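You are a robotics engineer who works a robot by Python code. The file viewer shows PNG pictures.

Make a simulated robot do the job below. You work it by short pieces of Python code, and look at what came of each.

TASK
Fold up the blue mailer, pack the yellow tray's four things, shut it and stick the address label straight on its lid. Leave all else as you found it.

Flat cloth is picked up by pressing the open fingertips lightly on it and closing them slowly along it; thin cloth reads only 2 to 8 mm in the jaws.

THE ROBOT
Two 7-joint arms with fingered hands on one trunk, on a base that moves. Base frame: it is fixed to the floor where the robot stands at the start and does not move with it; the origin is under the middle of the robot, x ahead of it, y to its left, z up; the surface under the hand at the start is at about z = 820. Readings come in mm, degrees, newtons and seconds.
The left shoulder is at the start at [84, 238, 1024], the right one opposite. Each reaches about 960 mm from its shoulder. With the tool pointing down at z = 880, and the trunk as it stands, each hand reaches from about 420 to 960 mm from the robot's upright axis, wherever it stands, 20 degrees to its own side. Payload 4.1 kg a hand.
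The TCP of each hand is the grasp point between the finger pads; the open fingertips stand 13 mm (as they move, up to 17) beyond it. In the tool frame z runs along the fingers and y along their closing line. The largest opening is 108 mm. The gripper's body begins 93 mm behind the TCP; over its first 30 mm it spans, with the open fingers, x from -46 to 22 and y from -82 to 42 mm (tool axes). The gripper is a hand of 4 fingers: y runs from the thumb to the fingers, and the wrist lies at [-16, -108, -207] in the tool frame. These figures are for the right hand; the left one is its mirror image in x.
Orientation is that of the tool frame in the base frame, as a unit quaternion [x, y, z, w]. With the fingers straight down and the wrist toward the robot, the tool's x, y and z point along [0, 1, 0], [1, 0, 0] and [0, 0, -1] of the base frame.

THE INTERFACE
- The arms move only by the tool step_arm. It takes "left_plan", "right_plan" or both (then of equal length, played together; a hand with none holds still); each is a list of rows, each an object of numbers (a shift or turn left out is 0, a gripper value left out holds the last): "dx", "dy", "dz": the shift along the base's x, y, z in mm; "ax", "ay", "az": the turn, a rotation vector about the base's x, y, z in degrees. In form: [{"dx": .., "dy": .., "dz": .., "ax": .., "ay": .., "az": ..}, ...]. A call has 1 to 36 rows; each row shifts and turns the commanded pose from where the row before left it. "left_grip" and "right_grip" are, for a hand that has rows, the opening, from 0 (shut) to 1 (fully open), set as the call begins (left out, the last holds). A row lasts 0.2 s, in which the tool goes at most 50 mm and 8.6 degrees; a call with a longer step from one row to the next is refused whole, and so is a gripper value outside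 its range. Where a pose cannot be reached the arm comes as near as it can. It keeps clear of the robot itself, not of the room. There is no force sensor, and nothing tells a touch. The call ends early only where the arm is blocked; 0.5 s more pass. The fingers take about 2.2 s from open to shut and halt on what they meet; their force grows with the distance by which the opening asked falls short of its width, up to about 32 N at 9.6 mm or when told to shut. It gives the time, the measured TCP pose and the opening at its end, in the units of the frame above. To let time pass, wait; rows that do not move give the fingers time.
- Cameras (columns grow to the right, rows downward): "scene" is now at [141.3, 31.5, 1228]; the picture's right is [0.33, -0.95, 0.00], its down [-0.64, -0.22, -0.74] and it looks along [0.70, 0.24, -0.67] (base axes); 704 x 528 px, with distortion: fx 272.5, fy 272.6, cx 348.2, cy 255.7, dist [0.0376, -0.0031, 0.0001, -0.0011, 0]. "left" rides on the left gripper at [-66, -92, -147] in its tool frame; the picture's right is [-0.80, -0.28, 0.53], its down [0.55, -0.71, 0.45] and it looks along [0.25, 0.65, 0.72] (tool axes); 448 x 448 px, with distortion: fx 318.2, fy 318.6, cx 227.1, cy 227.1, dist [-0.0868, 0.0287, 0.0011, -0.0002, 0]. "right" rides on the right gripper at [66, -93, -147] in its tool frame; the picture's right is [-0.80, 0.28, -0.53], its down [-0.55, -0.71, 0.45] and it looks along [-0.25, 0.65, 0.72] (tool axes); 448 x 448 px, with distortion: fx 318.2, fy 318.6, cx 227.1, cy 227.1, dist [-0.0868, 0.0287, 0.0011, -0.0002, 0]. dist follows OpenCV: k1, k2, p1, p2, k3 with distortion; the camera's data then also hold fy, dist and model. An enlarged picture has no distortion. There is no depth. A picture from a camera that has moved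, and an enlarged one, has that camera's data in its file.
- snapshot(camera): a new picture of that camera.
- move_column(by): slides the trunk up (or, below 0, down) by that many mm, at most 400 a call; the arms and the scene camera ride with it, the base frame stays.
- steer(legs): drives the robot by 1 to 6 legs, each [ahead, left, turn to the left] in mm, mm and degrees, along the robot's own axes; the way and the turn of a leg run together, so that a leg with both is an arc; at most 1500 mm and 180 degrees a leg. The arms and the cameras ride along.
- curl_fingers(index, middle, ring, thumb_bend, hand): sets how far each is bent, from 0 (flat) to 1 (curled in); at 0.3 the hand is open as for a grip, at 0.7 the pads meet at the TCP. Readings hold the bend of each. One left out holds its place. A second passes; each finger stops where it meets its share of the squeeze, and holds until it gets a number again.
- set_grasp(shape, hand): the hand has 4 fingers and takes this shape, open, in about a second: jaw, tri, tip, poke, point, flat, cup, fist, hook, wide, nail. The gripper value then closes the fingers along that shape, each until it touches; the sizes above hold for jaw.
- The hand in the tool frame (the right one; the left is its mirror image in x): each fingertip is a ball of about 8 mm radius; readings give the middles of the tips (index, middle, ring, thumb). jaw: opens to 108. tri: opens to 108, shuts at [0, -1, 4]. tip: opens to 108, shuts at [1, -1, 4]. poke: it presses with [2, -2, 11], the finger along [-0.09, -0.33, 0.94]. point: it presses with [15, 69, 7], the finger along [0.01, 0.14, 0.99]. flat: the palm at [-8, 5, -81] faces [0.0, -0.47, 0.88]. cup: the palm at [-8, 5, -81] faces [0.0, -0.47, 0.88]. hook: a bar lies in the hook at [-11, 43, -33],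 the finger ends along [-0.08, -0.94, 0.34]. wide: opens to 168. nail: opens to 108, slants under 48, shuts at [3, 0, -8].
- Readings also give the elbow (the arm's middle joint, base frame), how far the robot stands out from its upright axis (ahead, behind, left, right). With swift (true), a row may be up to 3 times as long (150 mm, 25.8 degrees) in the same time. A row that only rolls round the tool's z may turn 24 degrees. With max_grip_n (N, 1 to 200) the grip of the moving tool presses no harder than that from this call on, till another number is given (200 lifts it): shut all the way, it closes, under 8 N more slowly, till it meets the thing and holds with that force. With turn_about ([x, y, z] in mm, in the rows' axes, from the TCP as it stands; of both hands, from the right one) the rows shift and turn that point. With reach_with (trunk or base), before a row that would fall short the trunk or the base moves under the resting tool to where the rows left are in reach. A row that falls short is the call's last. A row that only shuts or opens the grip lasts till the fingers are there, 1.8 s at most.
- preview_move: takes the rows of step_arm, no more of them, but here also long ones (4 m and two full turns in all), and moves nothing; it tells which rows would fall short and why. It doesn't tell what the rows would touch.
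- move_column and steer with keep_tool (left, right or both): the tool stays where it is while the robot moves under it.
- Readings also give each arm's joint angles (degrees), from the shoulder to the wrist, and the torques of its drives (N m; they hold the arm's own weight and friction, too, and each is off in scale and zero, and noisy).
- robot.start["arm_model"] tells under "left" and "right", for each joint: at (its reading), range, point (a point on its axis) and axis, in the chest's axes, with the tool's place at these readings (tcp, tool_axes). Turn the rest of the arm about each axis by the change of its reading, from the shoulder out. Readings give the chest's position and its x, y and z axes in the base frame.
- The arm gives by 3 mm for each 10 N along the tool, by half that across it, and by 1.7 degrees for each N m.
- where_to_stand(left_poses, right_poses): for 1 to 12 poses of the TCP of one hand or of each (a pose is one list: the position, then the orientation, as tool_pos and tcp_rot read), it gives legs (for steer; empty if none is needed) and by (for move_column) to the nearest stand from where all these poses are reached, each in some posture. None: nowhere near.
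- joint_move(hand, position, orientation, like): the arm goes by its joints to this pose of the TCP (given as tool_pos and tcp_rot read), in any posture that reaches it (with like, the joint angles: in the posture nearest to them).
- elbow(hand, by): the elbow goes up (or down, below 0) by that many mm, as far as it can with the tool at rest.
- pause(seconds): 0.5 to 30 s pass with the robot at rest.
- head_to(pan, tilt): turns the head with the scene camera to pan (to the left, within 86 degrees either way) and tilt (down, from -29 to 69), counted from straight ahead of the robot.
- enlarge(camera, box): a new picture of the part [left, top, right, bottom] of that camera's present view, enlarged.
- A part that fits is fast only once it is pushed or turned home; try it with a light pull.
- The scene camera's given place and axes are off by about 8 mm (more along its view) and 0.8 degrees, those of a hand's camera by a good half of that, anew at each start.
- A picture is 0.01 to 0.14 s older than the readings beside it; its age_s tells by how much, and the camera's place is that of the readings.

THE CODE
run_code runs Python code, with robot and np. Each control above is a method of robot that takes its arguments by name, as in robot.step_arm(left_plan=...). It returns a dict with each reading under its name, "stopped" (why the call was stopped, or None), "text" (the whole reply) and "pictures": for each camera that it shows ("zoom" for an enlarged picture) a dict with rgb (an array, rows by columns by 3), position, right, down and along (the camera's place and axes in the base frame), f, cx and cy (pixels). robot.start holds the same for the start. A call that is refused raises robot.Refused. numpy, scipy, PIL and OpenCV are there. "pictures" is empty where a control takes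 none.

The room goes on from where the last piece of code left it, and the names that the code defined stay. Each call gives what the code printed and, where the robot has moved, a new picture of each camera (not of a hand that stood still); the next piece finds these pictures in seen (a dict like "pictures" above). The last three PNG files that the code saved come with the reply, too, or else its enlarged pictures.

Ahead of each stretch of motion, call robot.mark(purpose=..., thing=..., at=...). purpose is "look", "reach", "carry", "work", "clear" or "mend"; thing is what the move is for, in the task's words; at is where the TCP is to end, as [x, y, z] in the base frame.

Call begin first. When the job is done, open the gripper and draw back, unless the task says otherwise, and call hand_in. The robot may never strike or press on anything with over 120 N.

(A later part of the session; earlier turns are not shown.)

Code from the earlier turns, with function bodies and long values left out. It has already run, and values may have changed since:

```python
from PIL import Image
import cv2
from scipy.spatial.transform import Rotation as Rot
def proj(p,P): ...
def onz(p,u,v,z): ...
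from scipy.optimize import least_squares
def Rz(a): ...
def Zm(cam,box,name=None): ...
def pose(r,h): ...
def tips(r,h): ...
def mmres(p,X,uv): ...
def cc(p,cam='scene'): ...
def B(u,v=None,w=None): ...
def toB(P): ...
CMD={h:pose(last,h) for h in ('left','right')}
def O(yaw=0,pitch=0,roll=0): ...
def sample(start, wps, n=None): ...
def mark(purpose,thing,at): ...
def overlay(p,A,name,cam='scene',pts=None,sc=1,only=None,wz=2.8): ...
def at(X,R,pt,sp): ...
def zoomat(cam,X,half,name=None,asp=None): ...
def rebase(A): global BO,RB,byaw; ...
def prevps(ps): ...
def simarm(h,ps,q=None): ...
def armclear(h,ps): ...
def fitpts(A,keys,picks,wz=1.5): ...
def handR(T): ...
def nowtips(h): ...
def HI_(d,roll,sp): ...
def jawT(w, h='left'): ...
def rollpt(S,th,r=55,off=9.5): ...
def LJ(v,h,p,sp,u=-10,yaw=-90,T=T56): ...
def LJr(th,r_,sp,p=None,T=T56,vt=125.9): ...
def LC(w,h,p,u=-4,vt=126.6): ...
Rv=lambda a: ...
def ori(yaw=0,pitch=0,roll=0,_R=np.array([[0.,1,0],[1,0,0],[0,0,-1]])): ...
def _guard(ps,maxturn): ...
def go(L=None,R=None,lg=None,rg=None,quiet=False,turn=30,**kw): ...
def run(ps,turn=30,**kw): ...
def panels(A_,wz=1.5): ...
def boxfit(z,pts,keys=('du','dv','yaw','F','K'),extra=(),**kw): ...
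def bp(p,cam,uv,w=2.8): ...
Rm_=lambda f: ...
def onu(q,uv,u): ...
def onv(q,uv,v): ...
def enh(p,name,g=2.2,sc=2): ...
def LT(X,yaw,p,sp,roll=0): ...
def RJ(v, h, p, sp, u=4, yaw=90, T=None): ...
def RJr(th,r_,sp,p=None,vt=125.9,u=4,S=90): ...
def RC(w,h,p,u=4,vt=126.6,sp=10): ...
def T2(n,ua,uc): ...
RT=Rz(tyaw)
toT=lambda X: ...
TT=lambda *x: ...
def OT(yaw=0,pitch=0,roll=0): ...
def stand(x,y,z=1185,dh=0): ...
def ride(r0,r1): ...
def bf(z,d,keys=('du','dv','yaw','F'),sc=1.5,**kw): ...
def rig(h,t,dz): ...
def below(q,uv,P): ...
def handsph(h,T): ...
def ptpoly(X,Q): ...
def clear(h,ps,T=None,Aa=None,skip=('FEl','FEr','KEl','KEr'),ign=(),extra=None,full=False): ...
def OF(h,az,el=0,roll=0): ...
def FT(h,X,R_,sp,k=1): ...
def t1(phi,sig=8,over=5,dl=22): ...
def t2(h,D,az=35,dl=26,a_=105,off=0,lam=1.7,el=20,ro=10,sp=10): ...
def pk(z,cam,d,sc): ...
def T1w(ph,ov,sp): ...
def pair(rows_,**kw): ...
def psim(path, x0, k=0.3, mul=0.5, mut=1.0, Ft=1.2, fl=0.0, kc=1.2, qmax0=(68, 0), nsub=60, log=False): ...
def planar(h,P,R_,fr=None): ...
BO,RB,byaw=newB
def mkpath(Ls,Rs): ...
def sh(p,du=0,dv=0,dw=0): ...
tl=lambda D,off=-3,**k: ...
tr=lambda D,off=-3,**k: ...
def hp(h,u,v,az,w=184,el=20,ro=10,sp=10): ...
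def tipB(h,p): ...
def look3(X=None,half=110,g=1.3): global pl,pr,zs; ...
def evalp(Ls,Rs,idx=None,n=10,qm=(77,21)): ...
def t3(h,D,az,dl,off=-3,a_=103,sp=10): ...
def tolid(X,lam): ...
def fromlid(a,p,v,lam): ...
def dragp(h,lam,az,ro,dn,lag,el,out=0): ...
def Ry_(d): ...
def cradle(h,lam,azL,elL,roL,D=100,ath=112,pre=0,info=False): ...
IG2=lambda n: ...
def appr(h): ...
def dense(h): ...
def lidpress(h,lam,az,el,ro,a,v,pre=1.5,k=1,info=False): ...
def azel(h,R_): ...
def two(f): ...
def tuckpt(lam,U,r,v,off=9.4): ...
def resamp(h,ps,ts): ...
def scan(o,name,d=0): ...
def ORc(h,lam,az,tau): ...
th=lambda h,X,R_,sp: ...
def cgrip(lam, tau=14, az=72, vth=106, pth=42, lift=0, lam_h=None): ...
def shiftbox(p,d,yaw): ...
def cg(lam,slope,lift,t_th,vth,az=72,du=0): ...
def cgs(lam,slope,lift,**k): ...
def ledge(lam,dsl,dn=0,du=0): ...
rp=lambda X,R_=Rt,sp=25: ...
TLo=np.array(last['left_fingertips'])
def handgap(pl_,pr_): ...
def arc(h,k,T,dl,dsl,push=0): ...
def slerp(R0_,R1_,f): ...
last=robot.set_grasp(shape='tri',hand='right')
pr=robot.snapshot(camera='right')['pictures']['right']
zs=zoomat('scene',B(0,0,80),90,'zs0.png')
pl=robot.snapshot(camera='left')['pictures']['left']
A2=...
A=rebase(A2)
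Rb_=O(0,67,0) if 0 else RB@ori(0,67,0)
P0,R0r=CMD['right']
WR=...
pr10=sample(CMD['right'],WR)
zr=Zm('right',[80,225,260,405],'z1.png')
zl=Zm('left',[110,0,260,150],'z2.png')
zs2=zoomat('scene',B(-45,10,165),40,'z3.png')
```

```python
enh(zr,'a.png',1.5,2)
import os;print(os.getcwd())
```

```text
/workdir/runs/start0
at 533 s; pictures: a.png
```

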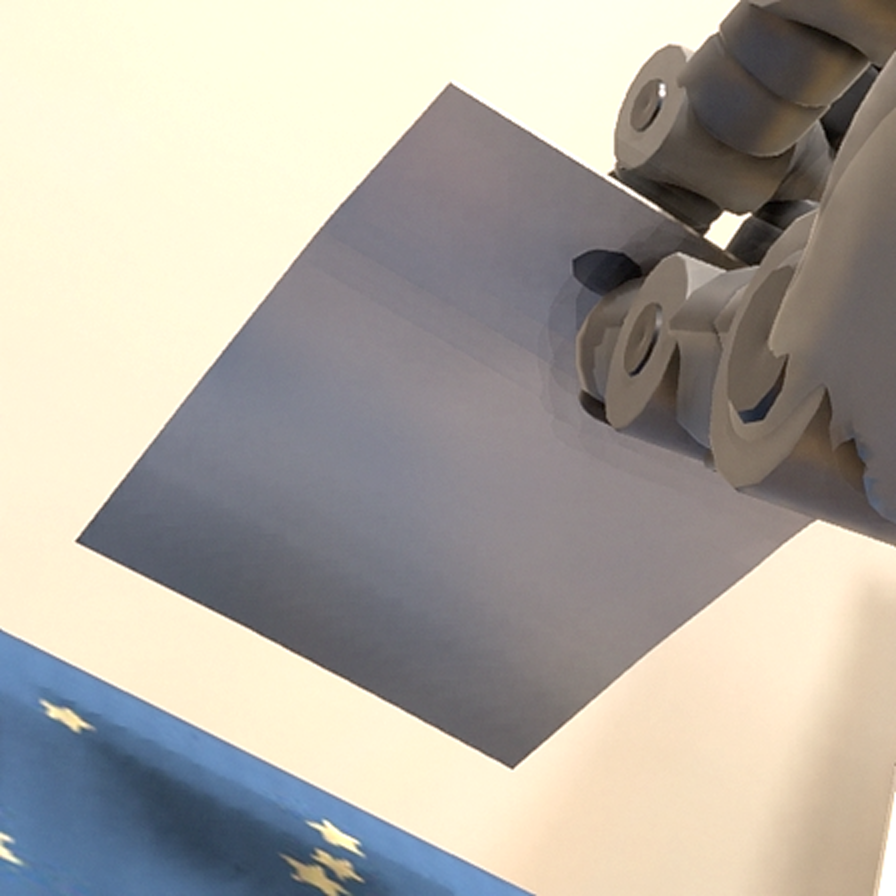

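```python
un=lambda uv,sc:((uv[0]+.5)/sc-.5,(uv[1]+.5)/sc-.5)
new={'A':(431,353),'B':(481,366),'C':(400,403),'D':(447,448),'E':(469,464),'F':(359,481),'G':(398,483),'H':(405,507),'I':(494,509),'J':(272,505),'K':(257,574),'L':(303,437)}
old={'A':(467,310),'B':(510,320),'C':(441,352),'D':(481,389),'E':(499,402),'F':(407,416),'G':(439,418),'H':(446,437),'I':(520,439),'J':(335,436),'K':(322,493),'L':(361,379),'M':(606,306),'N':(604,325),'O':(597,340),'P':(648,392),'Q':(684,391),'R':(663,407),'S':(609,443),'T':(602,467),'U':(637,471)}
qs=cc(zs,'scene');ST={k:toB(onz(qs,*un(v,1.5),820+79.5)) for k,v in new.items()}
Hm=cv2.findHomography(np.array([old[k] for k in new],float),np.array([ST[k][:2] for k in new]))[0]
for k in old:
    if k not in ST: x=Hm@[*old[k],1];ST[k]=np.array([x[0]/x[2],x[1]/x[2],79.5])
print({k:v[:2].round(0).tolist() for k,v in ST.items()})
# lid edges in the same scene picture
e1=[toB(onz(qs,*un(v,1.5),820+79.5)) for v in ((221,400),(218,608))];e2=[toB(onz(qs,*un(v,1.5),820+79.5)) for v in ((218,609),(818,575))]
print('lid left edge',np.round(e1,1),'front',np.round(e2,1),np.degrees(np.arctan2(e1[0][1]-e1[1][1],e1[0][0]-e1[1][0])),np.degrees(np.arctan2(e2[1][0]-e2[0][0],e2[0][1]-e2[1][1])))
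def adj(q,x):
    M=Rot.from_rotvec(np.radians(x[3:])).as_matrix();q=dict(q);q['position']=np.array(q['position'])+x[:3]
    for k in ('right','down','along'): q[k]=M@np.array(q[k])
    return q
def pnp(q,d,sc):
    f=lambda x:np.concatenate([mmres(adj(q,x),B(ST[k]),np.array(un(v,sc)))/0.6 for k,v in d.items()]+[x[:3]/3,x[3:]/0.4])
    s=least_squares(f,np.zeros(6));print(s.x.round(2),(s.fun[:-6]*.6).round(1));return s.x
xr=pnp(cc(pr,'right'),{'A':(137,709),'B':(183,740),'C':(91,712),'D':(130,764),'E':(151,787),'G':(51,752),'H':(51,772),'I':(172,838),'M':(292,791),'P':(356,880)},2)
xl=pnp(cc(pl,'left'),{'K':(550,355),'J':(464,389),'L':(389,409),'C':(368,368),'F':(442,348),'G':(447,325),'H':(472,307),'I':(478,261),'D':(416,317),'E':(433,298),'S':(486,214),'T':(513,202),'U':(516,185),'P':(435,228),'R':(451,212),'Q':(436,212)},2)
def labpt(x,s,t):
    c=x[:3];yaw,roll,a1,a2,a3=x[3:8];k=[0,38.3,76.6,115.];ang=np.radians([a1,a2,a3]);p=np.zeros(3)
    for i in range(3):
        d=np.clip(s-k[i],0,k[i+1]-k[i]);p+=d*np.array([np.cos(ang[i]),0,-np.sin(ang[i])])
    p[1]=t;return c+Rz(yaw)@Rot.from_euler('x',roll,degrees=True).as_matrix()@p
def curve_res(q,x,uv,ss,tt):
    Pp=np.array([labpt(x,s,t) for s,t in zip(ss,tt)]);U=np.array([proj(q,B(p)) for p in Pp]);best=1e9
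    for a,b,p in zip(U[:-1],U[1:],Pp):
        d=b-a;l=np.clip((uv-a)@d/(d@d),0,1);r=uv-a-l*d;dist=np.linalg.norm(r)
        if dist<abs(best) : best=dist*np.sign(d[0]*r[1]-d[1]*r[0]);dep=(B(p)-q['position'])@q['along']
    return [best*dep/q['f']]
def fitlab(qr_,ql_,qs_):
    L4=([0,38.3,76.6,115],[38]*4);R4=([0,38.3,76.6,115],[-38]*4);N2=([0,0],[38,-38])
    def f(x):
        r=[mmres(qr_,B(labpt(x,0,38)),np.array(un((450,83),2))),mmres(qr_,B(labpt(x,115,38)),np.array(un((76,541),2))),mmres(qr_,B(labpt(x,115,-38)),np.array(un((513,769),2))),
           curve_res(qr_,x,np.array(un((750,266),2)),*N2),curve_res(qr_,x,np.array(un((318,232),2)),*L4),curve_res(qr_,x,np.array(un((190,393),2)),*L4),curve_res(qr_,x,np.array(un((818,520),2)),*R4),
           0.5*mmres(ql_,B(labpt(x,0,38)),np.array(un((479,60),2))),0.5*mmres(ql_,B(labpt(x,115,-38)),np.array(un((369,730),2))),0.5*np.array(curve_res(ql_,x,np.array(un((328,490),2)),*L4)),0.5*np.array(curve_res(ql_,x,np.array(un((308,770),2)),*L4)),
           mmres(qs_,B(labpt(x,0,38)),np.array(un((483,397),1.5))),curve_res(qs_,x,np.array(un((609,389),1.5)),*N2),mmres(qs_,B(labpt(x,115,38)),np.array(un((470,387),1.5)))]
        return np.concatenate(r)
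    s=least_squares(f,[-55,-20,170,0,0,25,35,38]);print(s.x.round(1),s.fun.round(1));return s.x
x0=fitlab(cc(zr,'right'),cc(zl,'left'),cc(zs2,'scene'))
x1=fitlab(adj(cc(zr,'right'),xr),adj(cc(zl,'left'),xl),cc(zs2,'scene'))
for x in (x0,x1): print([labpt(x,s,t).round(1).tolist() for s,t in ((0,38),(0,-38),(115,38),(115,-38))])
```

```text
{'A': [55.0, 24.0], 'B': [45.0, 5.0], 'C': [25.0, 38.0], 'D': [-2.0, 21.0], 'E': [-12.0, 14.0], 'F': [-18.0, 55.0], 'G': [-20.0, 41.0], 'H': [-33.0, 39.0], 'I': [-37.0, 6.0], 'J': [-28.0, 87.0], 'K': [-64.0, 93.0], 'L': [8.0, 76.0], 'M': [52.0, -41.0], 'N': [38.0, -39.0], 'O': [27.0, -34.0], 'P': [-11.0, -53.0], 'Q': [-12.0, -69.0], 'R': [-22.0, -58.0], 'S': [-43.0, -32.0], 'T': [-57.0, -27.0], 'U': [-61.0, -42.0]}
lid left edge [[ 32.7 107.2  79.5]
 [-79.1 106.1  79.5]] front [[ -79.6  106.1   79.5]
 [ -80.4 -105.3   79.5]] 0.5846971722771515 -0.21398031599709788
[ 3.82  0.02  1.58 -0.08  0.34  0.07] [-0.1  0.4  0.1  0.6 -0.3  0.  -0.2 -0.3  0.3 -0.   0.6 -0.3 -0.5  0.   0.5 -0.1 -0.2 -0.3 -0.2  0.1]
[-1.06  1.29  2.12  0.15  0.55  0.37] [-0.3 -0.3 -0.1  0.2  0.   0.5 -0.5  0.4  0.2 -0.1  0.1 -0.4  0.4 -0.4  0.2 -0.3 -0.   0.4  0.1 -0.2 -0.1 -0.1 -0.6 -0.2  0.1 -0.5  0.  -0.   0.
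  0.3  0.4  0.7]
[-56.2 -18.5 172.3  -0.4   0.5  26.2  39.9  46.6] [ 3.3 -2.3  0.5 -1.8  0.7 -0.5  2.2  0.3 -0.2  0.1 -2.5  9.3  1.5  0.   0.6  0.5  0.7  1.3 -1.8 -1.1  1.7]
[-55.5 -18.9 172.2  -0.1   0.4  25.1  40.7  46.5] [ 3.2 -2.2 -0.3 -1.6  0.9 -0.2  2.1  0.  -0.5  0.5 -2.1  9.2  1.1 -1.1  0.5  0.5  1.1  1.1 -1.5 -1.1  1.2]
[[-55.9, 19.5, 172.7], [-56.5, -56.5, 171.9], [34.2, 19.5, 103.2], [33.6, -56.5, 102.5]]
[[-55.4, 19.1, 172.5], [-55.5, -56.9, 171.9], [34.7, 19.4, 103.4], [34.6, -56.6, 102.9]]
at 533 s; pictures: none, as the robot has not moved
```

```python
def fitlab(qr_,ql_,qs_):
    L4=([0,38.3,76.6,115],[38]*4);R4=([0,38.3,76.6,115],[-38]*4);N2=([0,0],[38,-38])
    def f(x):
        r=[mmres(qr_,B(labpt(x,0,38)),np.array(un((450,83),2))),mmres(qr_,B(labpt(x,115,38)),np.array(un((76,541),2))),mmres(qr_,B(labpt(x,115,-38)),np.array(un((513,769),2))),
           curve_res(qr_,x,np.array(un((750,266),2)),*N2),curve_res(qr_,x,np.array(un((318,232),2)),*L4),curve_res(qr_,x,np.array(un((190,393),2)),*L4),curve_res(qr_,x,np.array(un((818,520),2)),*R4),
           0.5*mmres(ql_,B(labpt(x,0,-38)),np.array(un((479,60),2))),0.5*mmres(ql_,B(labpt(x,115,-38)),np.array(un((369,730),2))),0.5*np.array(curve_res(ql_,x,np.array(un((328,490),2)),*L4)),0.5*np.array(curve_res(ql_,x,np.array(un((308,770),2)),*L4)),
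           mmres(qs_,B(labpt(x,0,38)),np.array(un((483,397),1.5))),curve_res(qs_,x,np.array(un((609,389),1.5)),*N2),mmres(qs_,B(labpt(x,115,38)),np.array(un((470,387),1.5)))]
        return np.concatenate(r)
    s=least_squares(f,[-55,-20,170,0,0,25,35,38]);print(s.x.round(1),s.fun.round(1));return s.x
x0=fitlab(cc(zr,'right'),cc(zl,'left'),cc(zs2,'scene'))
x1=fitlab(adj(cc(zr,'right'),xr),adj(cc(zl,'left'),xl),cc(zs2,'scene'))
for x in (x0,x1): print([labpt(x,s,t).round(1).tolist() for s,t in ((0,38),(0,-38),(115,38),(115,-38))])
print(toB(pose(last,'right')[0]),toB(tips(last,'right')).round(1))
```

```text
[-51.9 -17.7 170.9  -1.1  -0.4  27.3  39.9  45.5] [ 0.5 -0.6  0.4  0.2  0.3 -0.3  0.1  0.1  0.2 -0.6  0.4  0.7  0.3  1.3  0.7 -0.1 -0.3 -0.1 -0.3  0.   0.2]
[-51.1 -18.2 170.7  -0.7  -0.5  25.9  41.3  45. ] [ 0.4 -0.3 -0.3  0.4  0.4 -0.  -0.1 -0.1 -0.1 -0.3  0.6  0.3 -0.1  0.1  0.4  0.   0.1 -0.2 -0.1  0.  -0.3]
[[-51.2, 20.3, 170.6], [-52.6, -55.7, 171.1], [39.1, 18.1, 101.1], [37.7, -57.9, 101.6]]
[[-50.7, 19.8, 170.3], [-51.6, -56.2, 171.0], [39.7, 18.1, 101.2], [38.8, -57.9, 101.9]]
[-42.32 -19.21 166.2 ] [[ -36.7   -9.8  168. ]
 [ -38.   -28.2  168.8]
 [-109.4  -45.7  189.5]
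 [ -43.3  -18.2  157.3]]
at 533 s; pictures: none, as the robot has not moved
```

```python
P0,R0r=CMD['right'];Mc=RB@Rz(0.9)@Rot.from_euler('x',0.5,degrees=True).as_matrix()@RB.T;R1r=Mc@R0r
dd=[(7,-5),(14,-12),(17.5,-18),(18,-22),(14,-27),(8.5,-36),(3.3,-46),(0.5,-53),(-1,-58)]
pr11=[(P0+RB@np.array([du,-1.3*min(1,(i+1)/3),dh]),slerp(R0r,R1r,min(1,(i+1)/2))) for i,(du,dh) in enumerate(dd)]
RLp=OF('left',76,32,100)
print((RB.T@RLp@(TLo-TLo[0]).T).T.round(0))
pl7=sample(CMD['left'],[at(B(47,44,110),RLp,TLo[0],10)],len(dd))
ps={'left':pl7,'right':pr11};t_=prevps(ps);print(t_[:40],[armclear(h,ps[h]) for h in ps])
Tr_=np.array(last['right_fingertips']);S3=handsph('right',Tr_)[0];Xs=toB(pr11[-1][0]+S3[:,:3]@pr11[-1][1].T);print('lowest over table',(Xs[:,2]-S3[:,3]).min().round(),clear('right',pr11[-1:],T=Tr_,Aa={**A,'L':90,'U':90}),clear('left',pl7[-1:],Aa={**A,'L':90,'U':90}))
assert t_.startswith('every')
mark('carry','address label',pr11[-1][0])
run(ps);look3(B(0,-10,90),half=70)
```

```text
[[  0.   0.   0.]
 [ 26.  -7.   1.]
 [ 46.   6.   6.]
 [  3. 168. -45.]]
every row is in reach
left fingertips at [(243, array([ 52.,  44., -42.,  88.,  87., -61., -41.])), (124, array([ 20.,  17., -48.,  97., -78., -49.,  95.]))]
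lowest over table 43.0 [(12, 'th4', 'L')] [(22, 'md5', 'L')]
t 535.9 stopped None
  left B [ 50.1 145.9  70.2] err [ 0.1 -0.9 -1.4] [ 0.   0.2 -0.1] fingers 157.2 q [51, 43, -40, 89, 85, -62, -40]
     tips [[47.0, 43.1, 108.6], [73.2, 35.2, 108.0], [94.3, 51.2, 112.5], [49.8, 208.7, 61.8]]
  right B [-42.9 -22.7 108.4] err [ 1.1 -1.4 -1.6] [-0.1 -0.  -0.1] tri 0.0 q [17, 14, -44, 97, -80, -44, 94]
     tips [[-37.4, -13.2, 110.2], [-38.0, -33.0, 111.1], [-109.6, -50.3, 131.6], [-43.9, -21.6, 99.5]]
  elbows [-277.  456.  224.] [-503. -271.   13.]
at 536 s; pictures: scene, right, left, a.png, b.png, c.png
```

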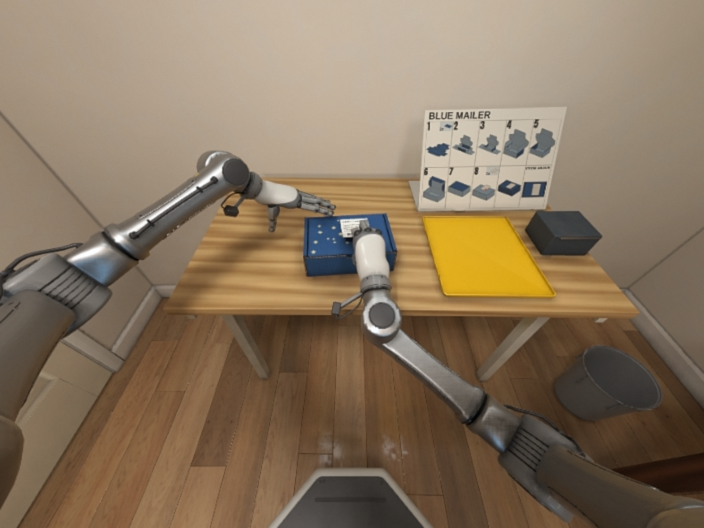

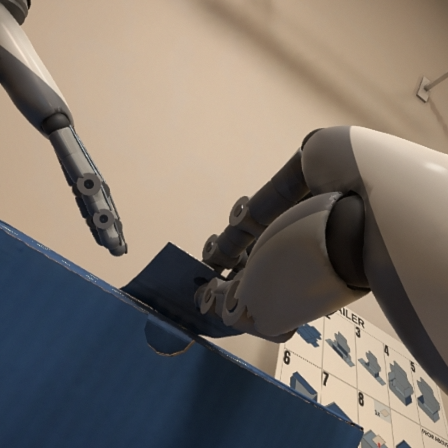

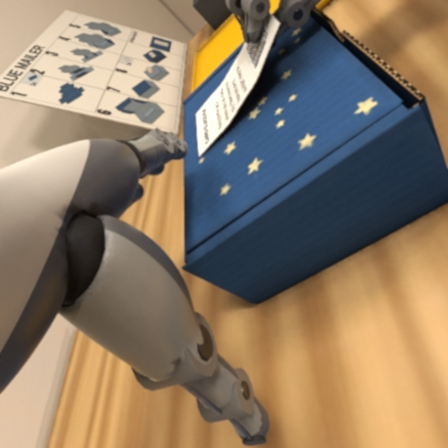

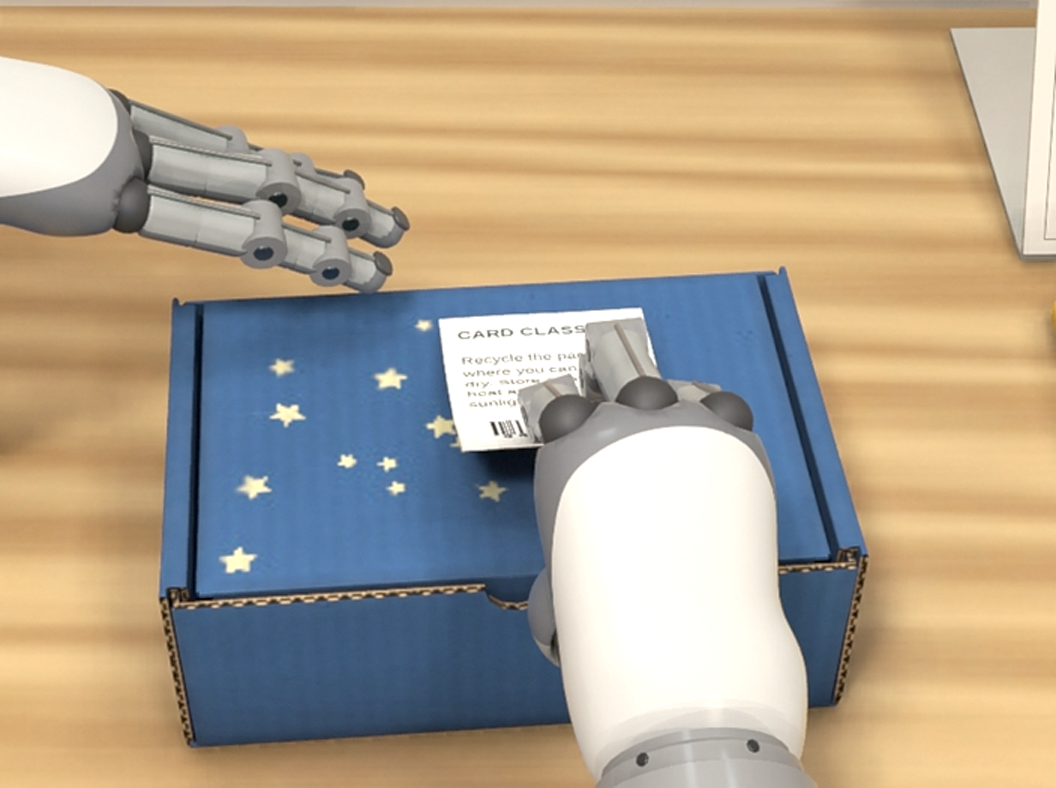

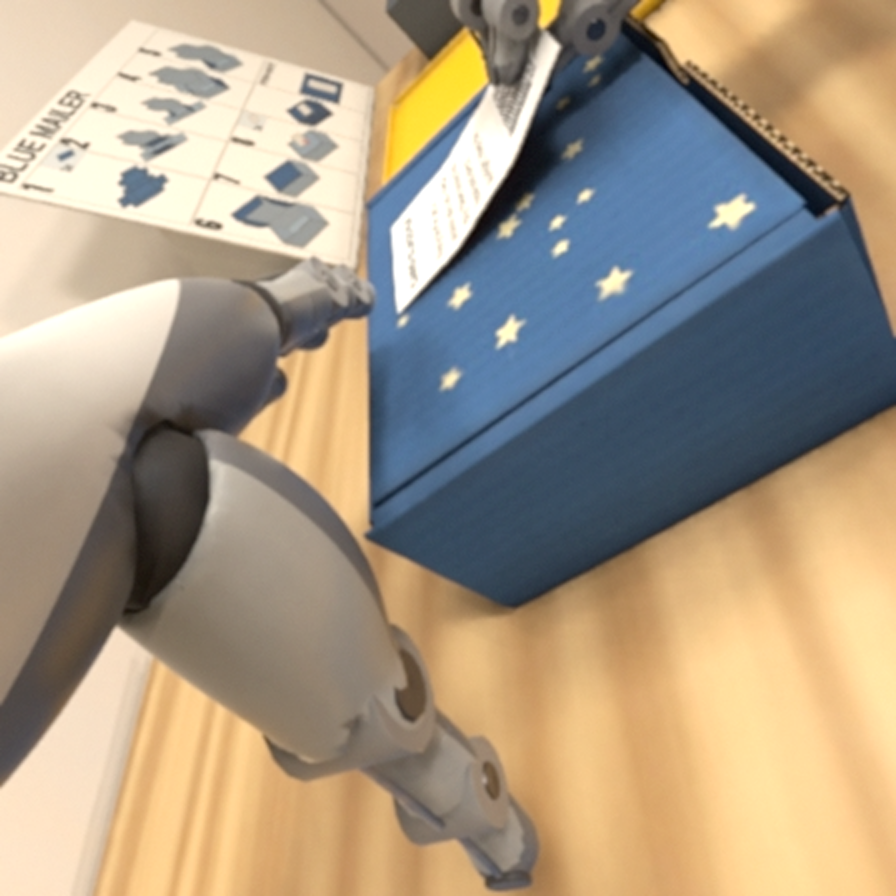

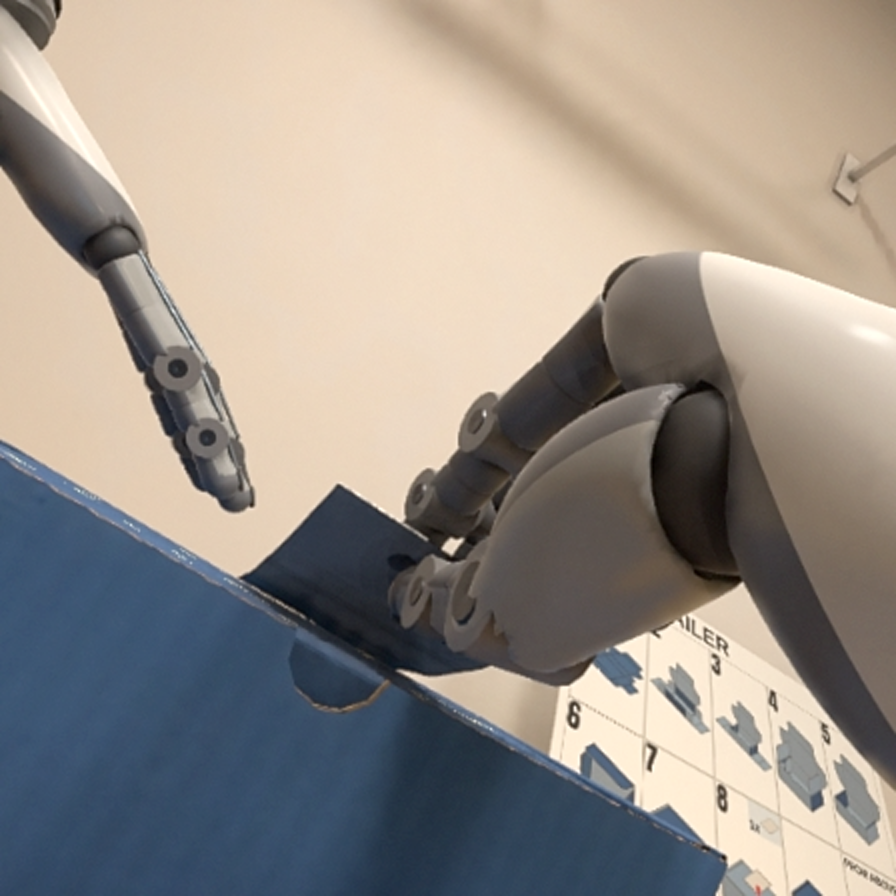

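```python
qs=cc(zs,'scene');lp=lambda uv,h=79.7,sc=1.5:toB(onz(qs,*un(uv,sc),820+h))
a_,b_=lp((438,319)),lp((640,308));c_,d_=lp((203,302)),lp((762,274))
ang=lambda a,b:np.degrees(np.arctan2(b[0]-a[0],a[1]-b[1]))
print(a_.round(1),b_.round(1),round(ang(a_,b_),2),'lid back',c_.round(1),d_.round(1),round(ang(c_,d_),2))
RLp=OF('left',76,34,104);print((RB.T@RLp@(TLo-TLo[0]).T).T.round(0))
pl8=sample(CMD['left'],[at(B(45,10,108),RLp,TLo[0],18),at(B(44,-14,101),RLp,TLo[0],13),at(B(44,-18,91),RLp,TLo[0],7),at(B(44,-18,84.5),RLp,TLo[0],4)])
Sl=handsph('left',TLo)[0]
g=[round((np.linalg.norm((p[0]+Sl[:,:3]@p[1].T)[:,None]-(CMD['right'][0]+S3[:,:3]@CMD['right'][1].T)[None],axis=2)-Sl[:,3,None]-S3[None,:,3]).min()) for p in pl8]
cl=clear('left',pl8,Aa={**A,'L':90,'U':90},ign=[('ix5','L'),('md5','L'),('ix5','K'),('md5','K')]);print(g,cl,toB(pl8[-1][0]+TLo@pl8[-1][1].T).round(0))
assert min(g)>15 and min(c[0] for c in cl)>0 and abs(ang(a_,b_)-ang(c_,d_))<1.5
mark('work','address label',pl8[-1][0])
run({'left':pl8});look3(B(0,-10,90),half=70)
```

```text
[57.2 18.8 79.7] [ 57.4 -57.4  79.7] 0.18 lid back [ 74.7 106.8  79.7] [  74.1 -106.7   79.7] -0.15
[[  0.   0.   0.]
 [ 26.  -8.   1.]
 [ 46.   4.   9.]
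 [ 11. 170. -37.]]
[77, 71, 66, 64, 63, 63, 64] [(30, 'ix4', 'L'), (28, 'ix4', 'L'), (25, 'ix4', 'L'), (21, 'ix4', 'L'), (14, 'ix4', 'L'), (9, 'ix4', 'L'), (5, 'ix4', 'L')] [[ 44. -18.  84.]
 [ 70. -26.  86.]
 [ 90. -14.  93.]
 [ 55. 152.  48.]]
t 537.8 stopped None
  left B [51.7 85.4 50.8] err [-1.  -0.9 -0.5] [-0.4  0.4  0.4] fingers 159.5 q [54, 38, -45, 87, 78, -60, -37]
     tips [[44.2, -18.8, 85.4], [71.8, -27.1, 85.9], [91.2, -12.2, 91.0], [53.5, 150.9, 46.9]]
  right B [-42.9 -22.9 108.3] err [ 1.1 -1.6 -1.7] [-0.1 -0.  -0.1] tri 0.0 q [17, 14, -44, 97, -80, -44, 94]
     tips [[-37.9, -14.0, 110.3], [-38.0, -33.3, 111.0], [-109.5, -50.6, 131.5], [-43.9, -21.8, 99.4]]
  elbows [-256.  416.  217.] [-503. -271.   12.]
at 538 s; pictures: scene, left, a.png, b.png, c.png
```

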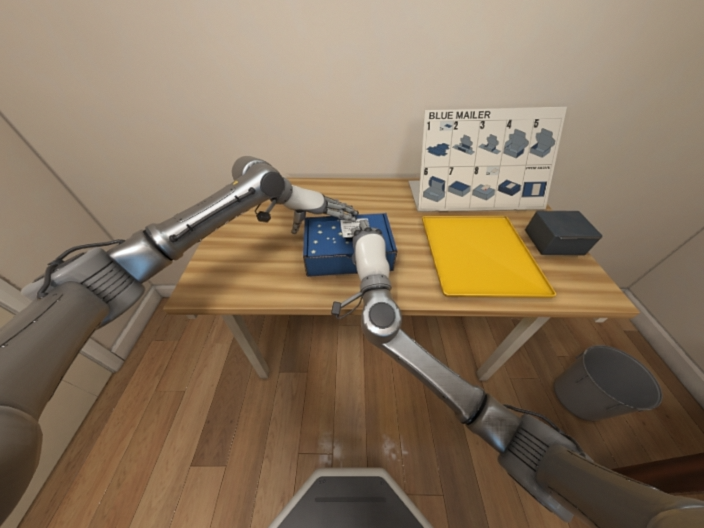

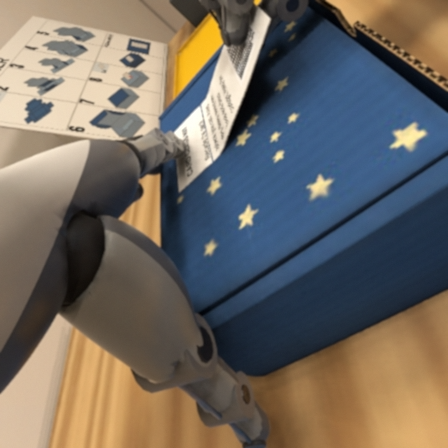

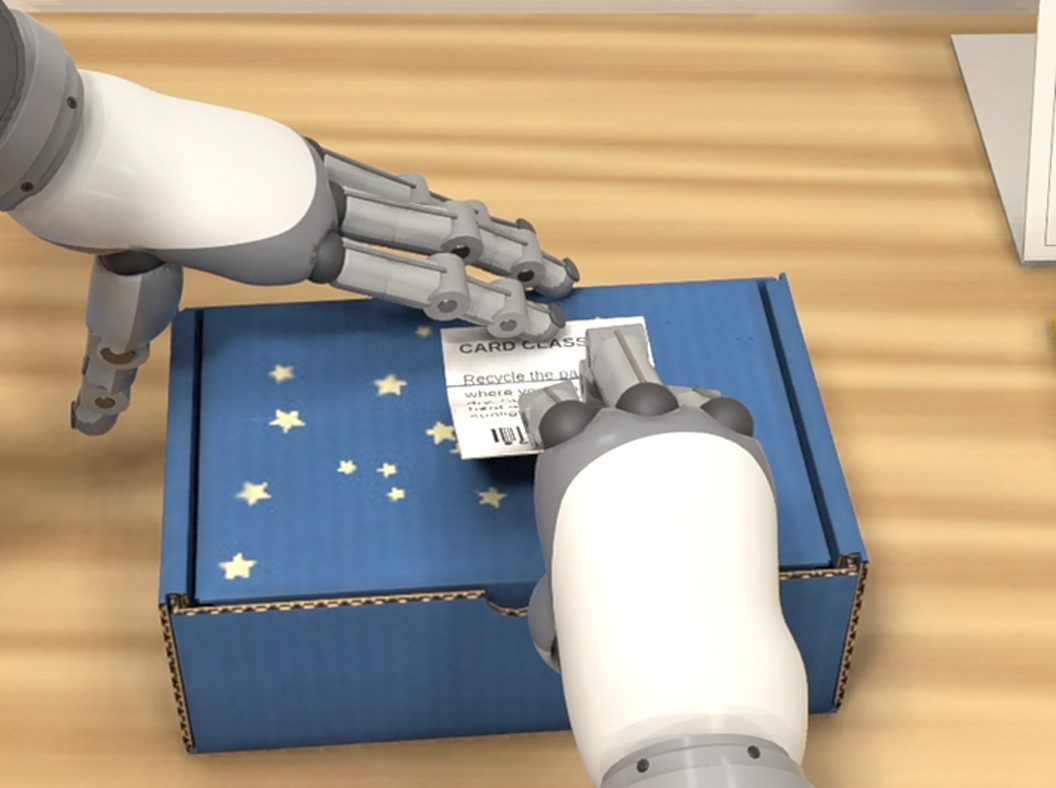

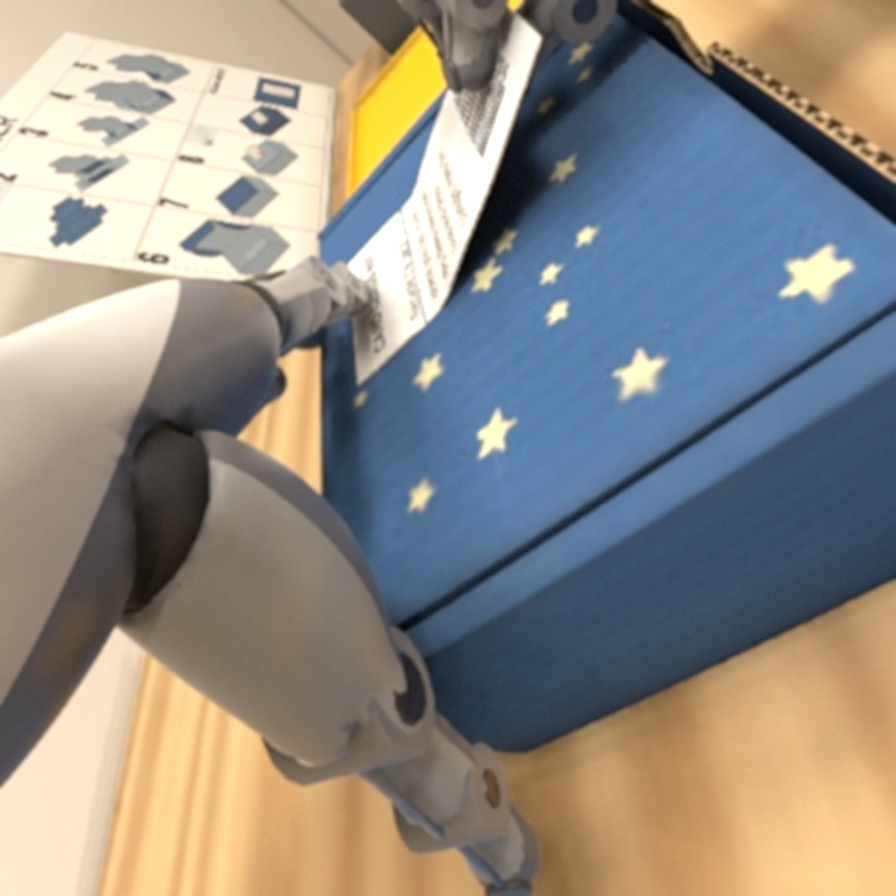

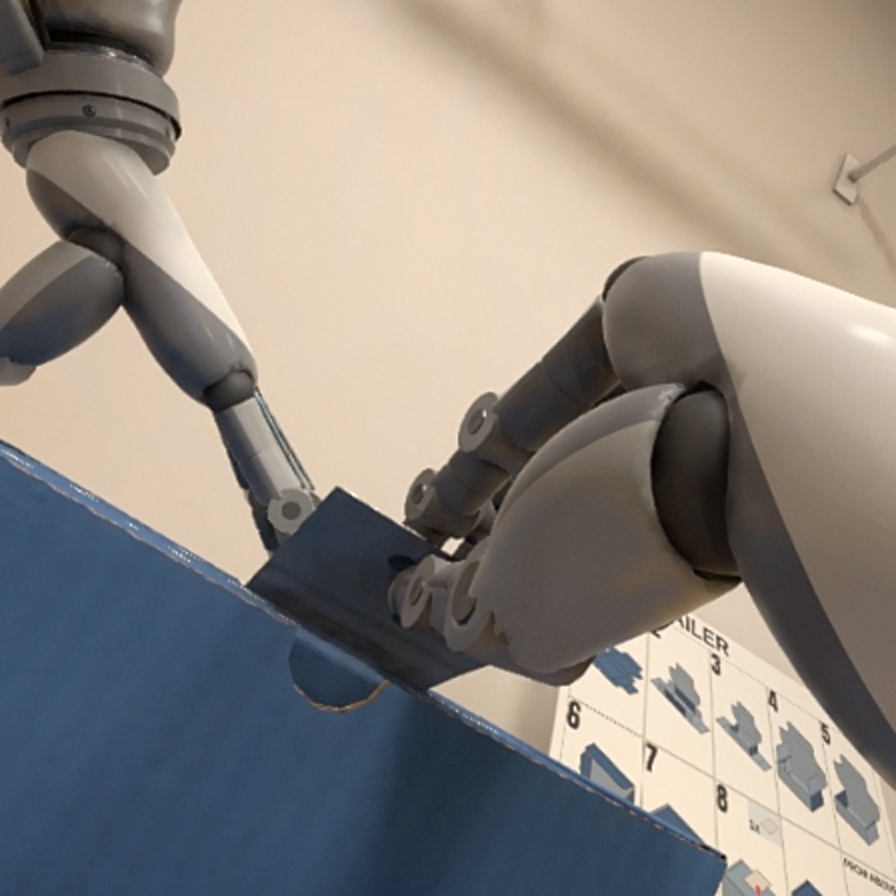

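```python
print(CMD['right'][0], toB(CMD['right'][0]), toB(CMD['left'][0]))
print(last['text'][:2500])
look3(B(0,-19,80),110)
```

```text
[438.19 359.91 930.  ] [-44.  -21.3 110. ] [52.68 86.31 51.35]
clock: 537.8
left_tool_pos: [499.2, 489.6, 870.8]
left_tcp_rot: [0.975, 0.196, 0.104, 0.024]
left_gripper_width: 159.5
left_shape: fingers
left_bend: [0.0, 0.0, 0.0, 0.26]
left_fingertips: [[-12.3, 105.6, -28.4], [13.8, 116.5, -22.8], [35.4, 104.1, -24.8], [8.3, -65.1, -0.2]]
left_joint angles: [54.0, 37.5, -45.3, 87.1, 77.9, -59.6, -37.2]
left_joint torques: [22.9, 7.51, 8.15, 3.6, -0.53, 0.73, -0.06]
left_elbow: [109.1, 717.4, 1036.9]
right_tool_pos: [439.7, 358.7, 928.3]
right_tcp_rot: [0.495, 0.671, 0.447, 0.324]
right_gripper_width: 0.0
right_shape: tri
right_bend: [0.7, 0.71, 1.0, 0.7]
right_fingertips: [[8.8, 3.8, 3.9], [-10.4, 4.4, 3.3], [-26.6, -4.6, -70.8], [1.0, -8.6, 2.6]]
right_joint angles: [17.0, 14.3, -44.1, 97.0, -80.1, -44.2, 93.6]
right_joint torques: [18.5, 0.34, 3.27, 6.18, -0.7, -0.15, 0.07]
right_elbow: [70.8, -11.5, 832.5]
left joints allow a turn about the tool's z of: [140.0, -100.0]
trunk travel left (down, up): [-693.0, 247.0]
robot x, y, heading: [-200.8, 240.7, 12.1]
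stands out: [791.0, 289.0, 486.0, 380.0]
chest position: [-194.2, 243.7, 1185.4]
chest axes: [[0.9782, 0.2078, -0.0039], [-0.2078, 0.9782, -0.0006], [0.0037, 0.0014, 1.0]]
head pan, tilt: [0.1, 46.0]
at 538 s; pictures: a.png, b.png, c.png
```

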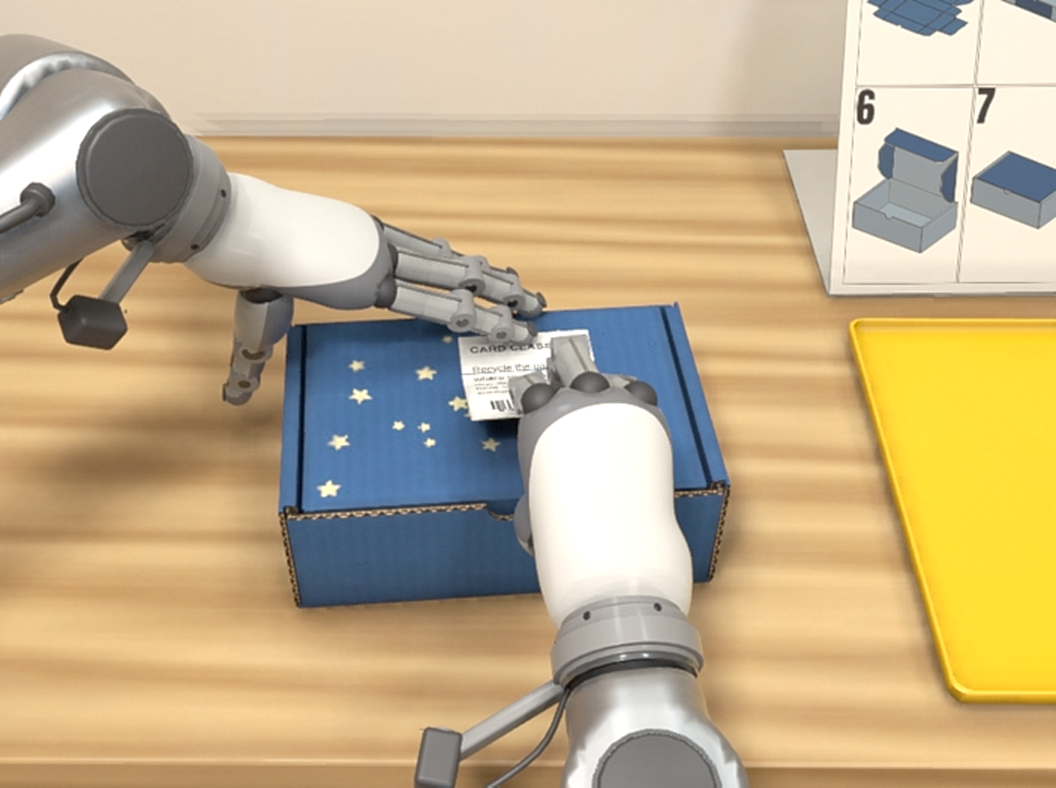

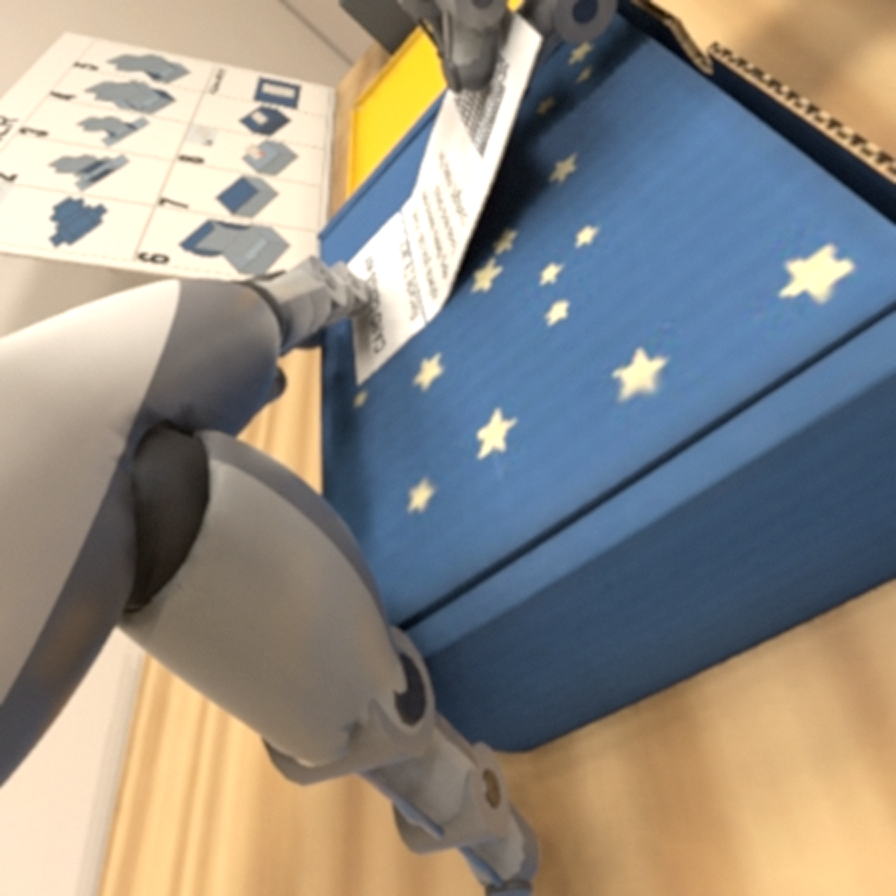

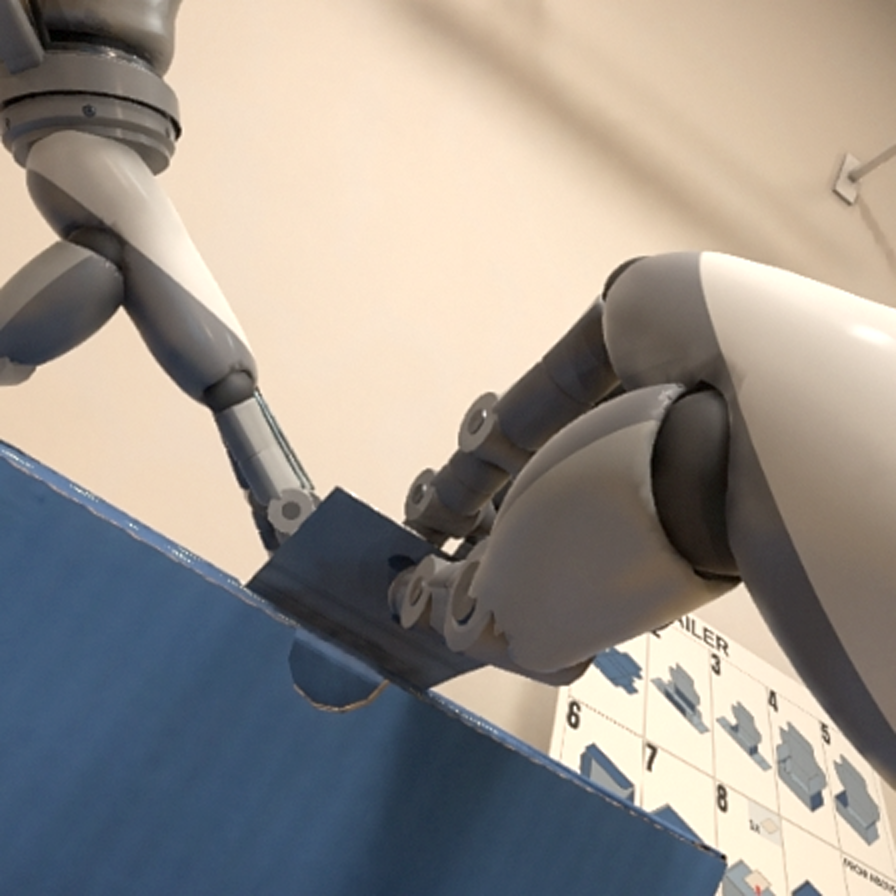

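```python
c=CMD['right']
ps=[c,c]+sample(c,[sh(c,-18,0,2)+(9,),sh(c,-45,0,8)+(14,)])
mark('clear','address label',ps[-1][0])
run({'right':ps},rg=0.11)
print(last['stopped'],toB(pose(last,'right')[0]),last['right_gripper_width'],[toB(t).round(1) for t in tips(last,'right')])
look3(B(0,-19,80),110)
```

```text
t 540.3 stopped None
  left B [51.6 85.2 50.7] err [-1.  -1.1 -0.6] [-0.4  0.4  0.4] fingers 159.6 q [54, 37, -45, 87, 78, -60, -37]
     tips [[44.0, -19.6, 85.5], [70.2, -27.2, 85.7], [91.4, -12.9, 90.5], [53.4, 150.7, 46.8]]
  right B [-88.1 -22.2 119. ] err [ 0.9 -0.9  1. ] [-0.   0.1 -0. ] tri 14.0 q [12, 15, -46, 105, -80, -46, 88]
     tips [[-78.6, -12.1, 129.8], [-79.0, -31.2, 130.2], [-145.6, -49.9, 135.3], [-91.6, -21.9, 103.6]]
  elbows [-258.  417.  220.] [-536. -276.    1.]
None [-88.1  -22.17 119.  ] 14.0 [array([-78.6, -12.1, 129.8]), array([-79. , -31.2, 130.2]), array([-145.6,  -49.9,  135.3]), array([-91.6, -21.9, 103.6])]
at 540 s; pictures: scene, right, a.png, b.png, c.png
```

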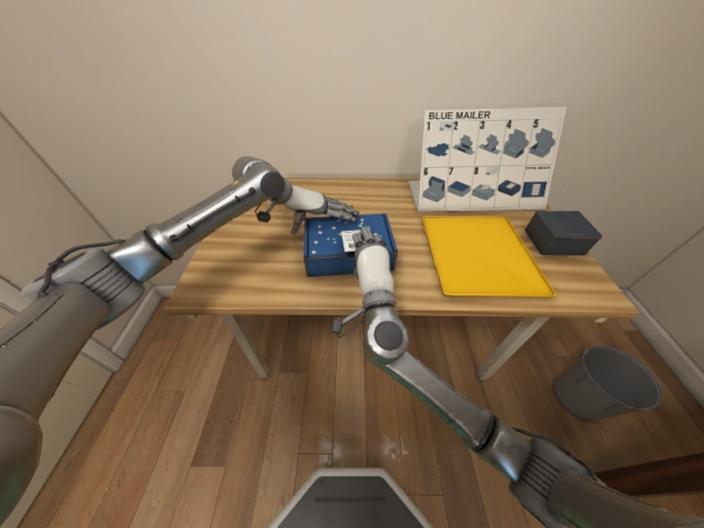

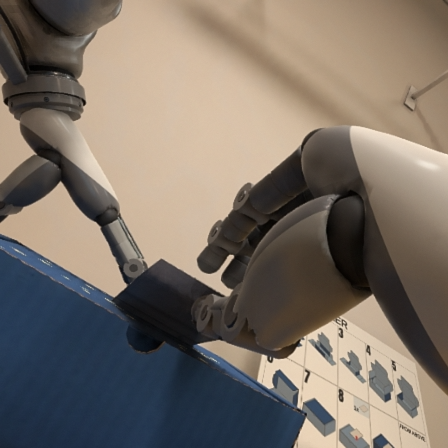

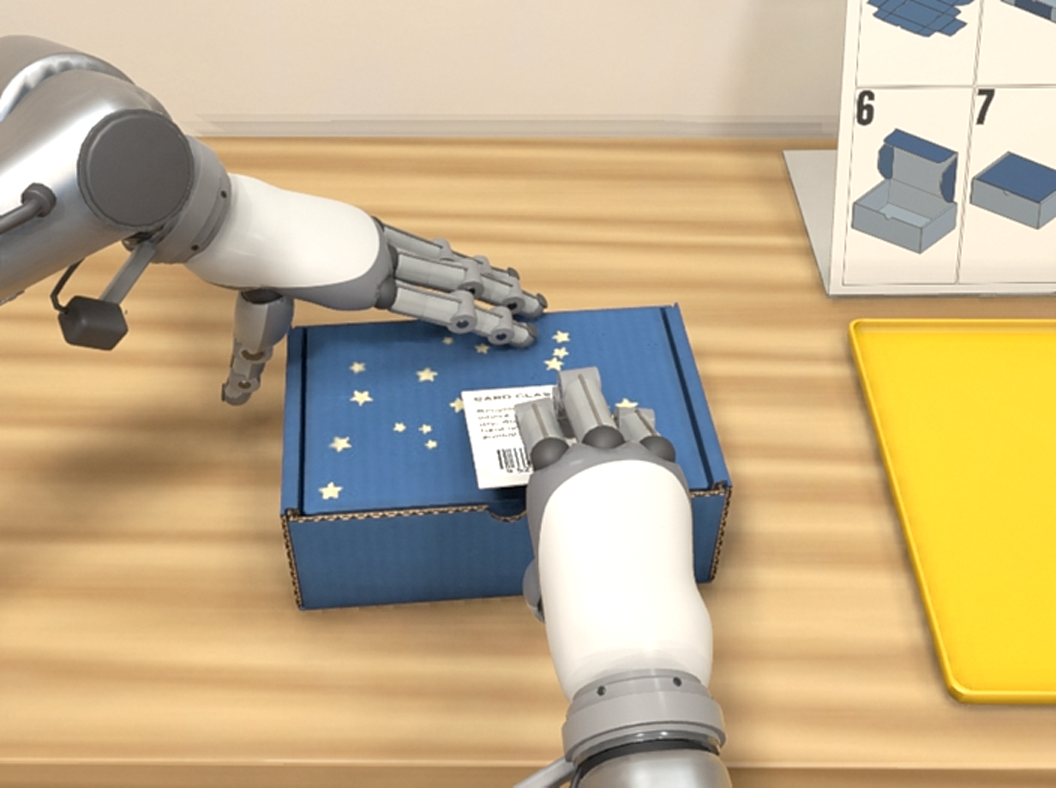

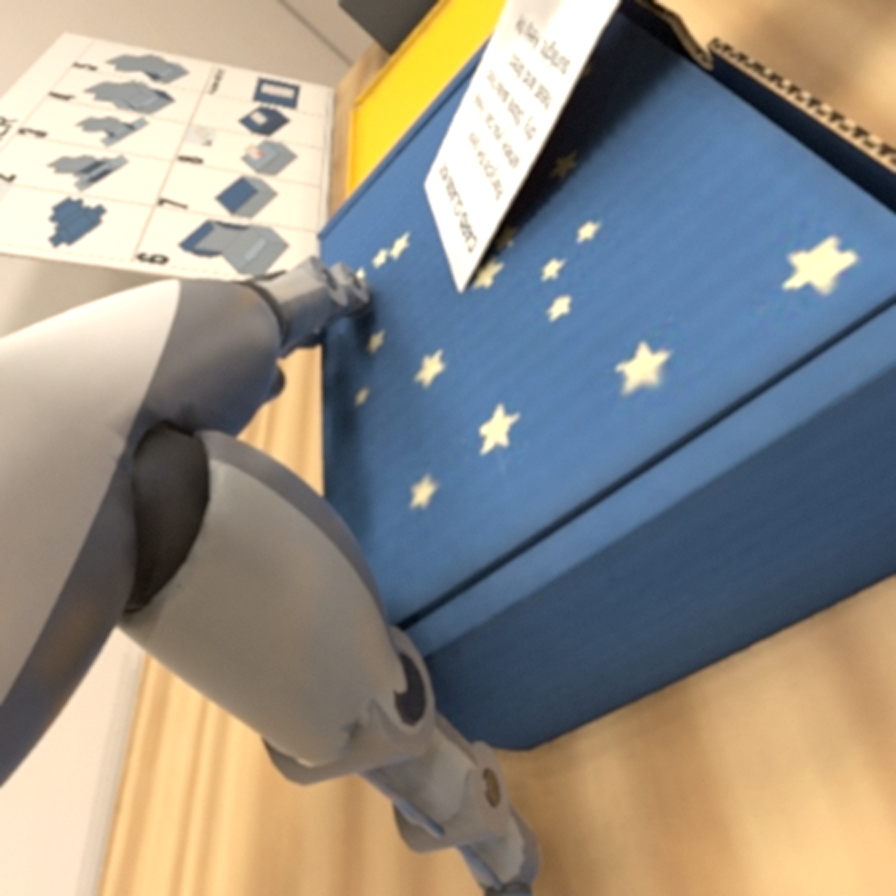

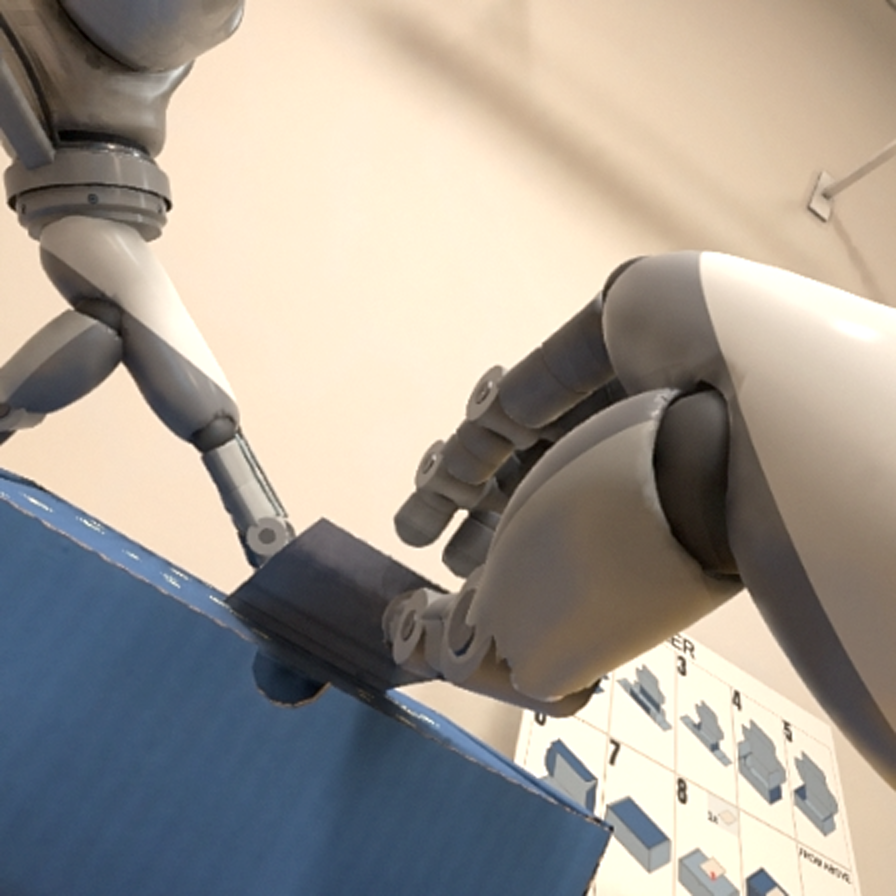

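```python
zr=robot.enlarge(camera='right',box=[100,230,260,390])['pictures']['zoom']; enh(zr,'a.png',1.6,1.5)
zl=robot.enlarge(camera='left',box=[170,0,370,200])['pictures']['zoom']; enh(zl,'b.png',1.0,1.5)
zc=robot.enlarge(camera='scene',box=[440,160,560,215])['pictures']['zoom']; enh(zc,'c.png',1.0,1.5)
print(zr['rgb'].shape,zl['rgb'].shape,zc['rgb'].shape)
```

```text
(448, 448, 3) (448, 448, 3) (525, 704, 3)
at 540 s; pictures: a.png, b.png, c.png
```

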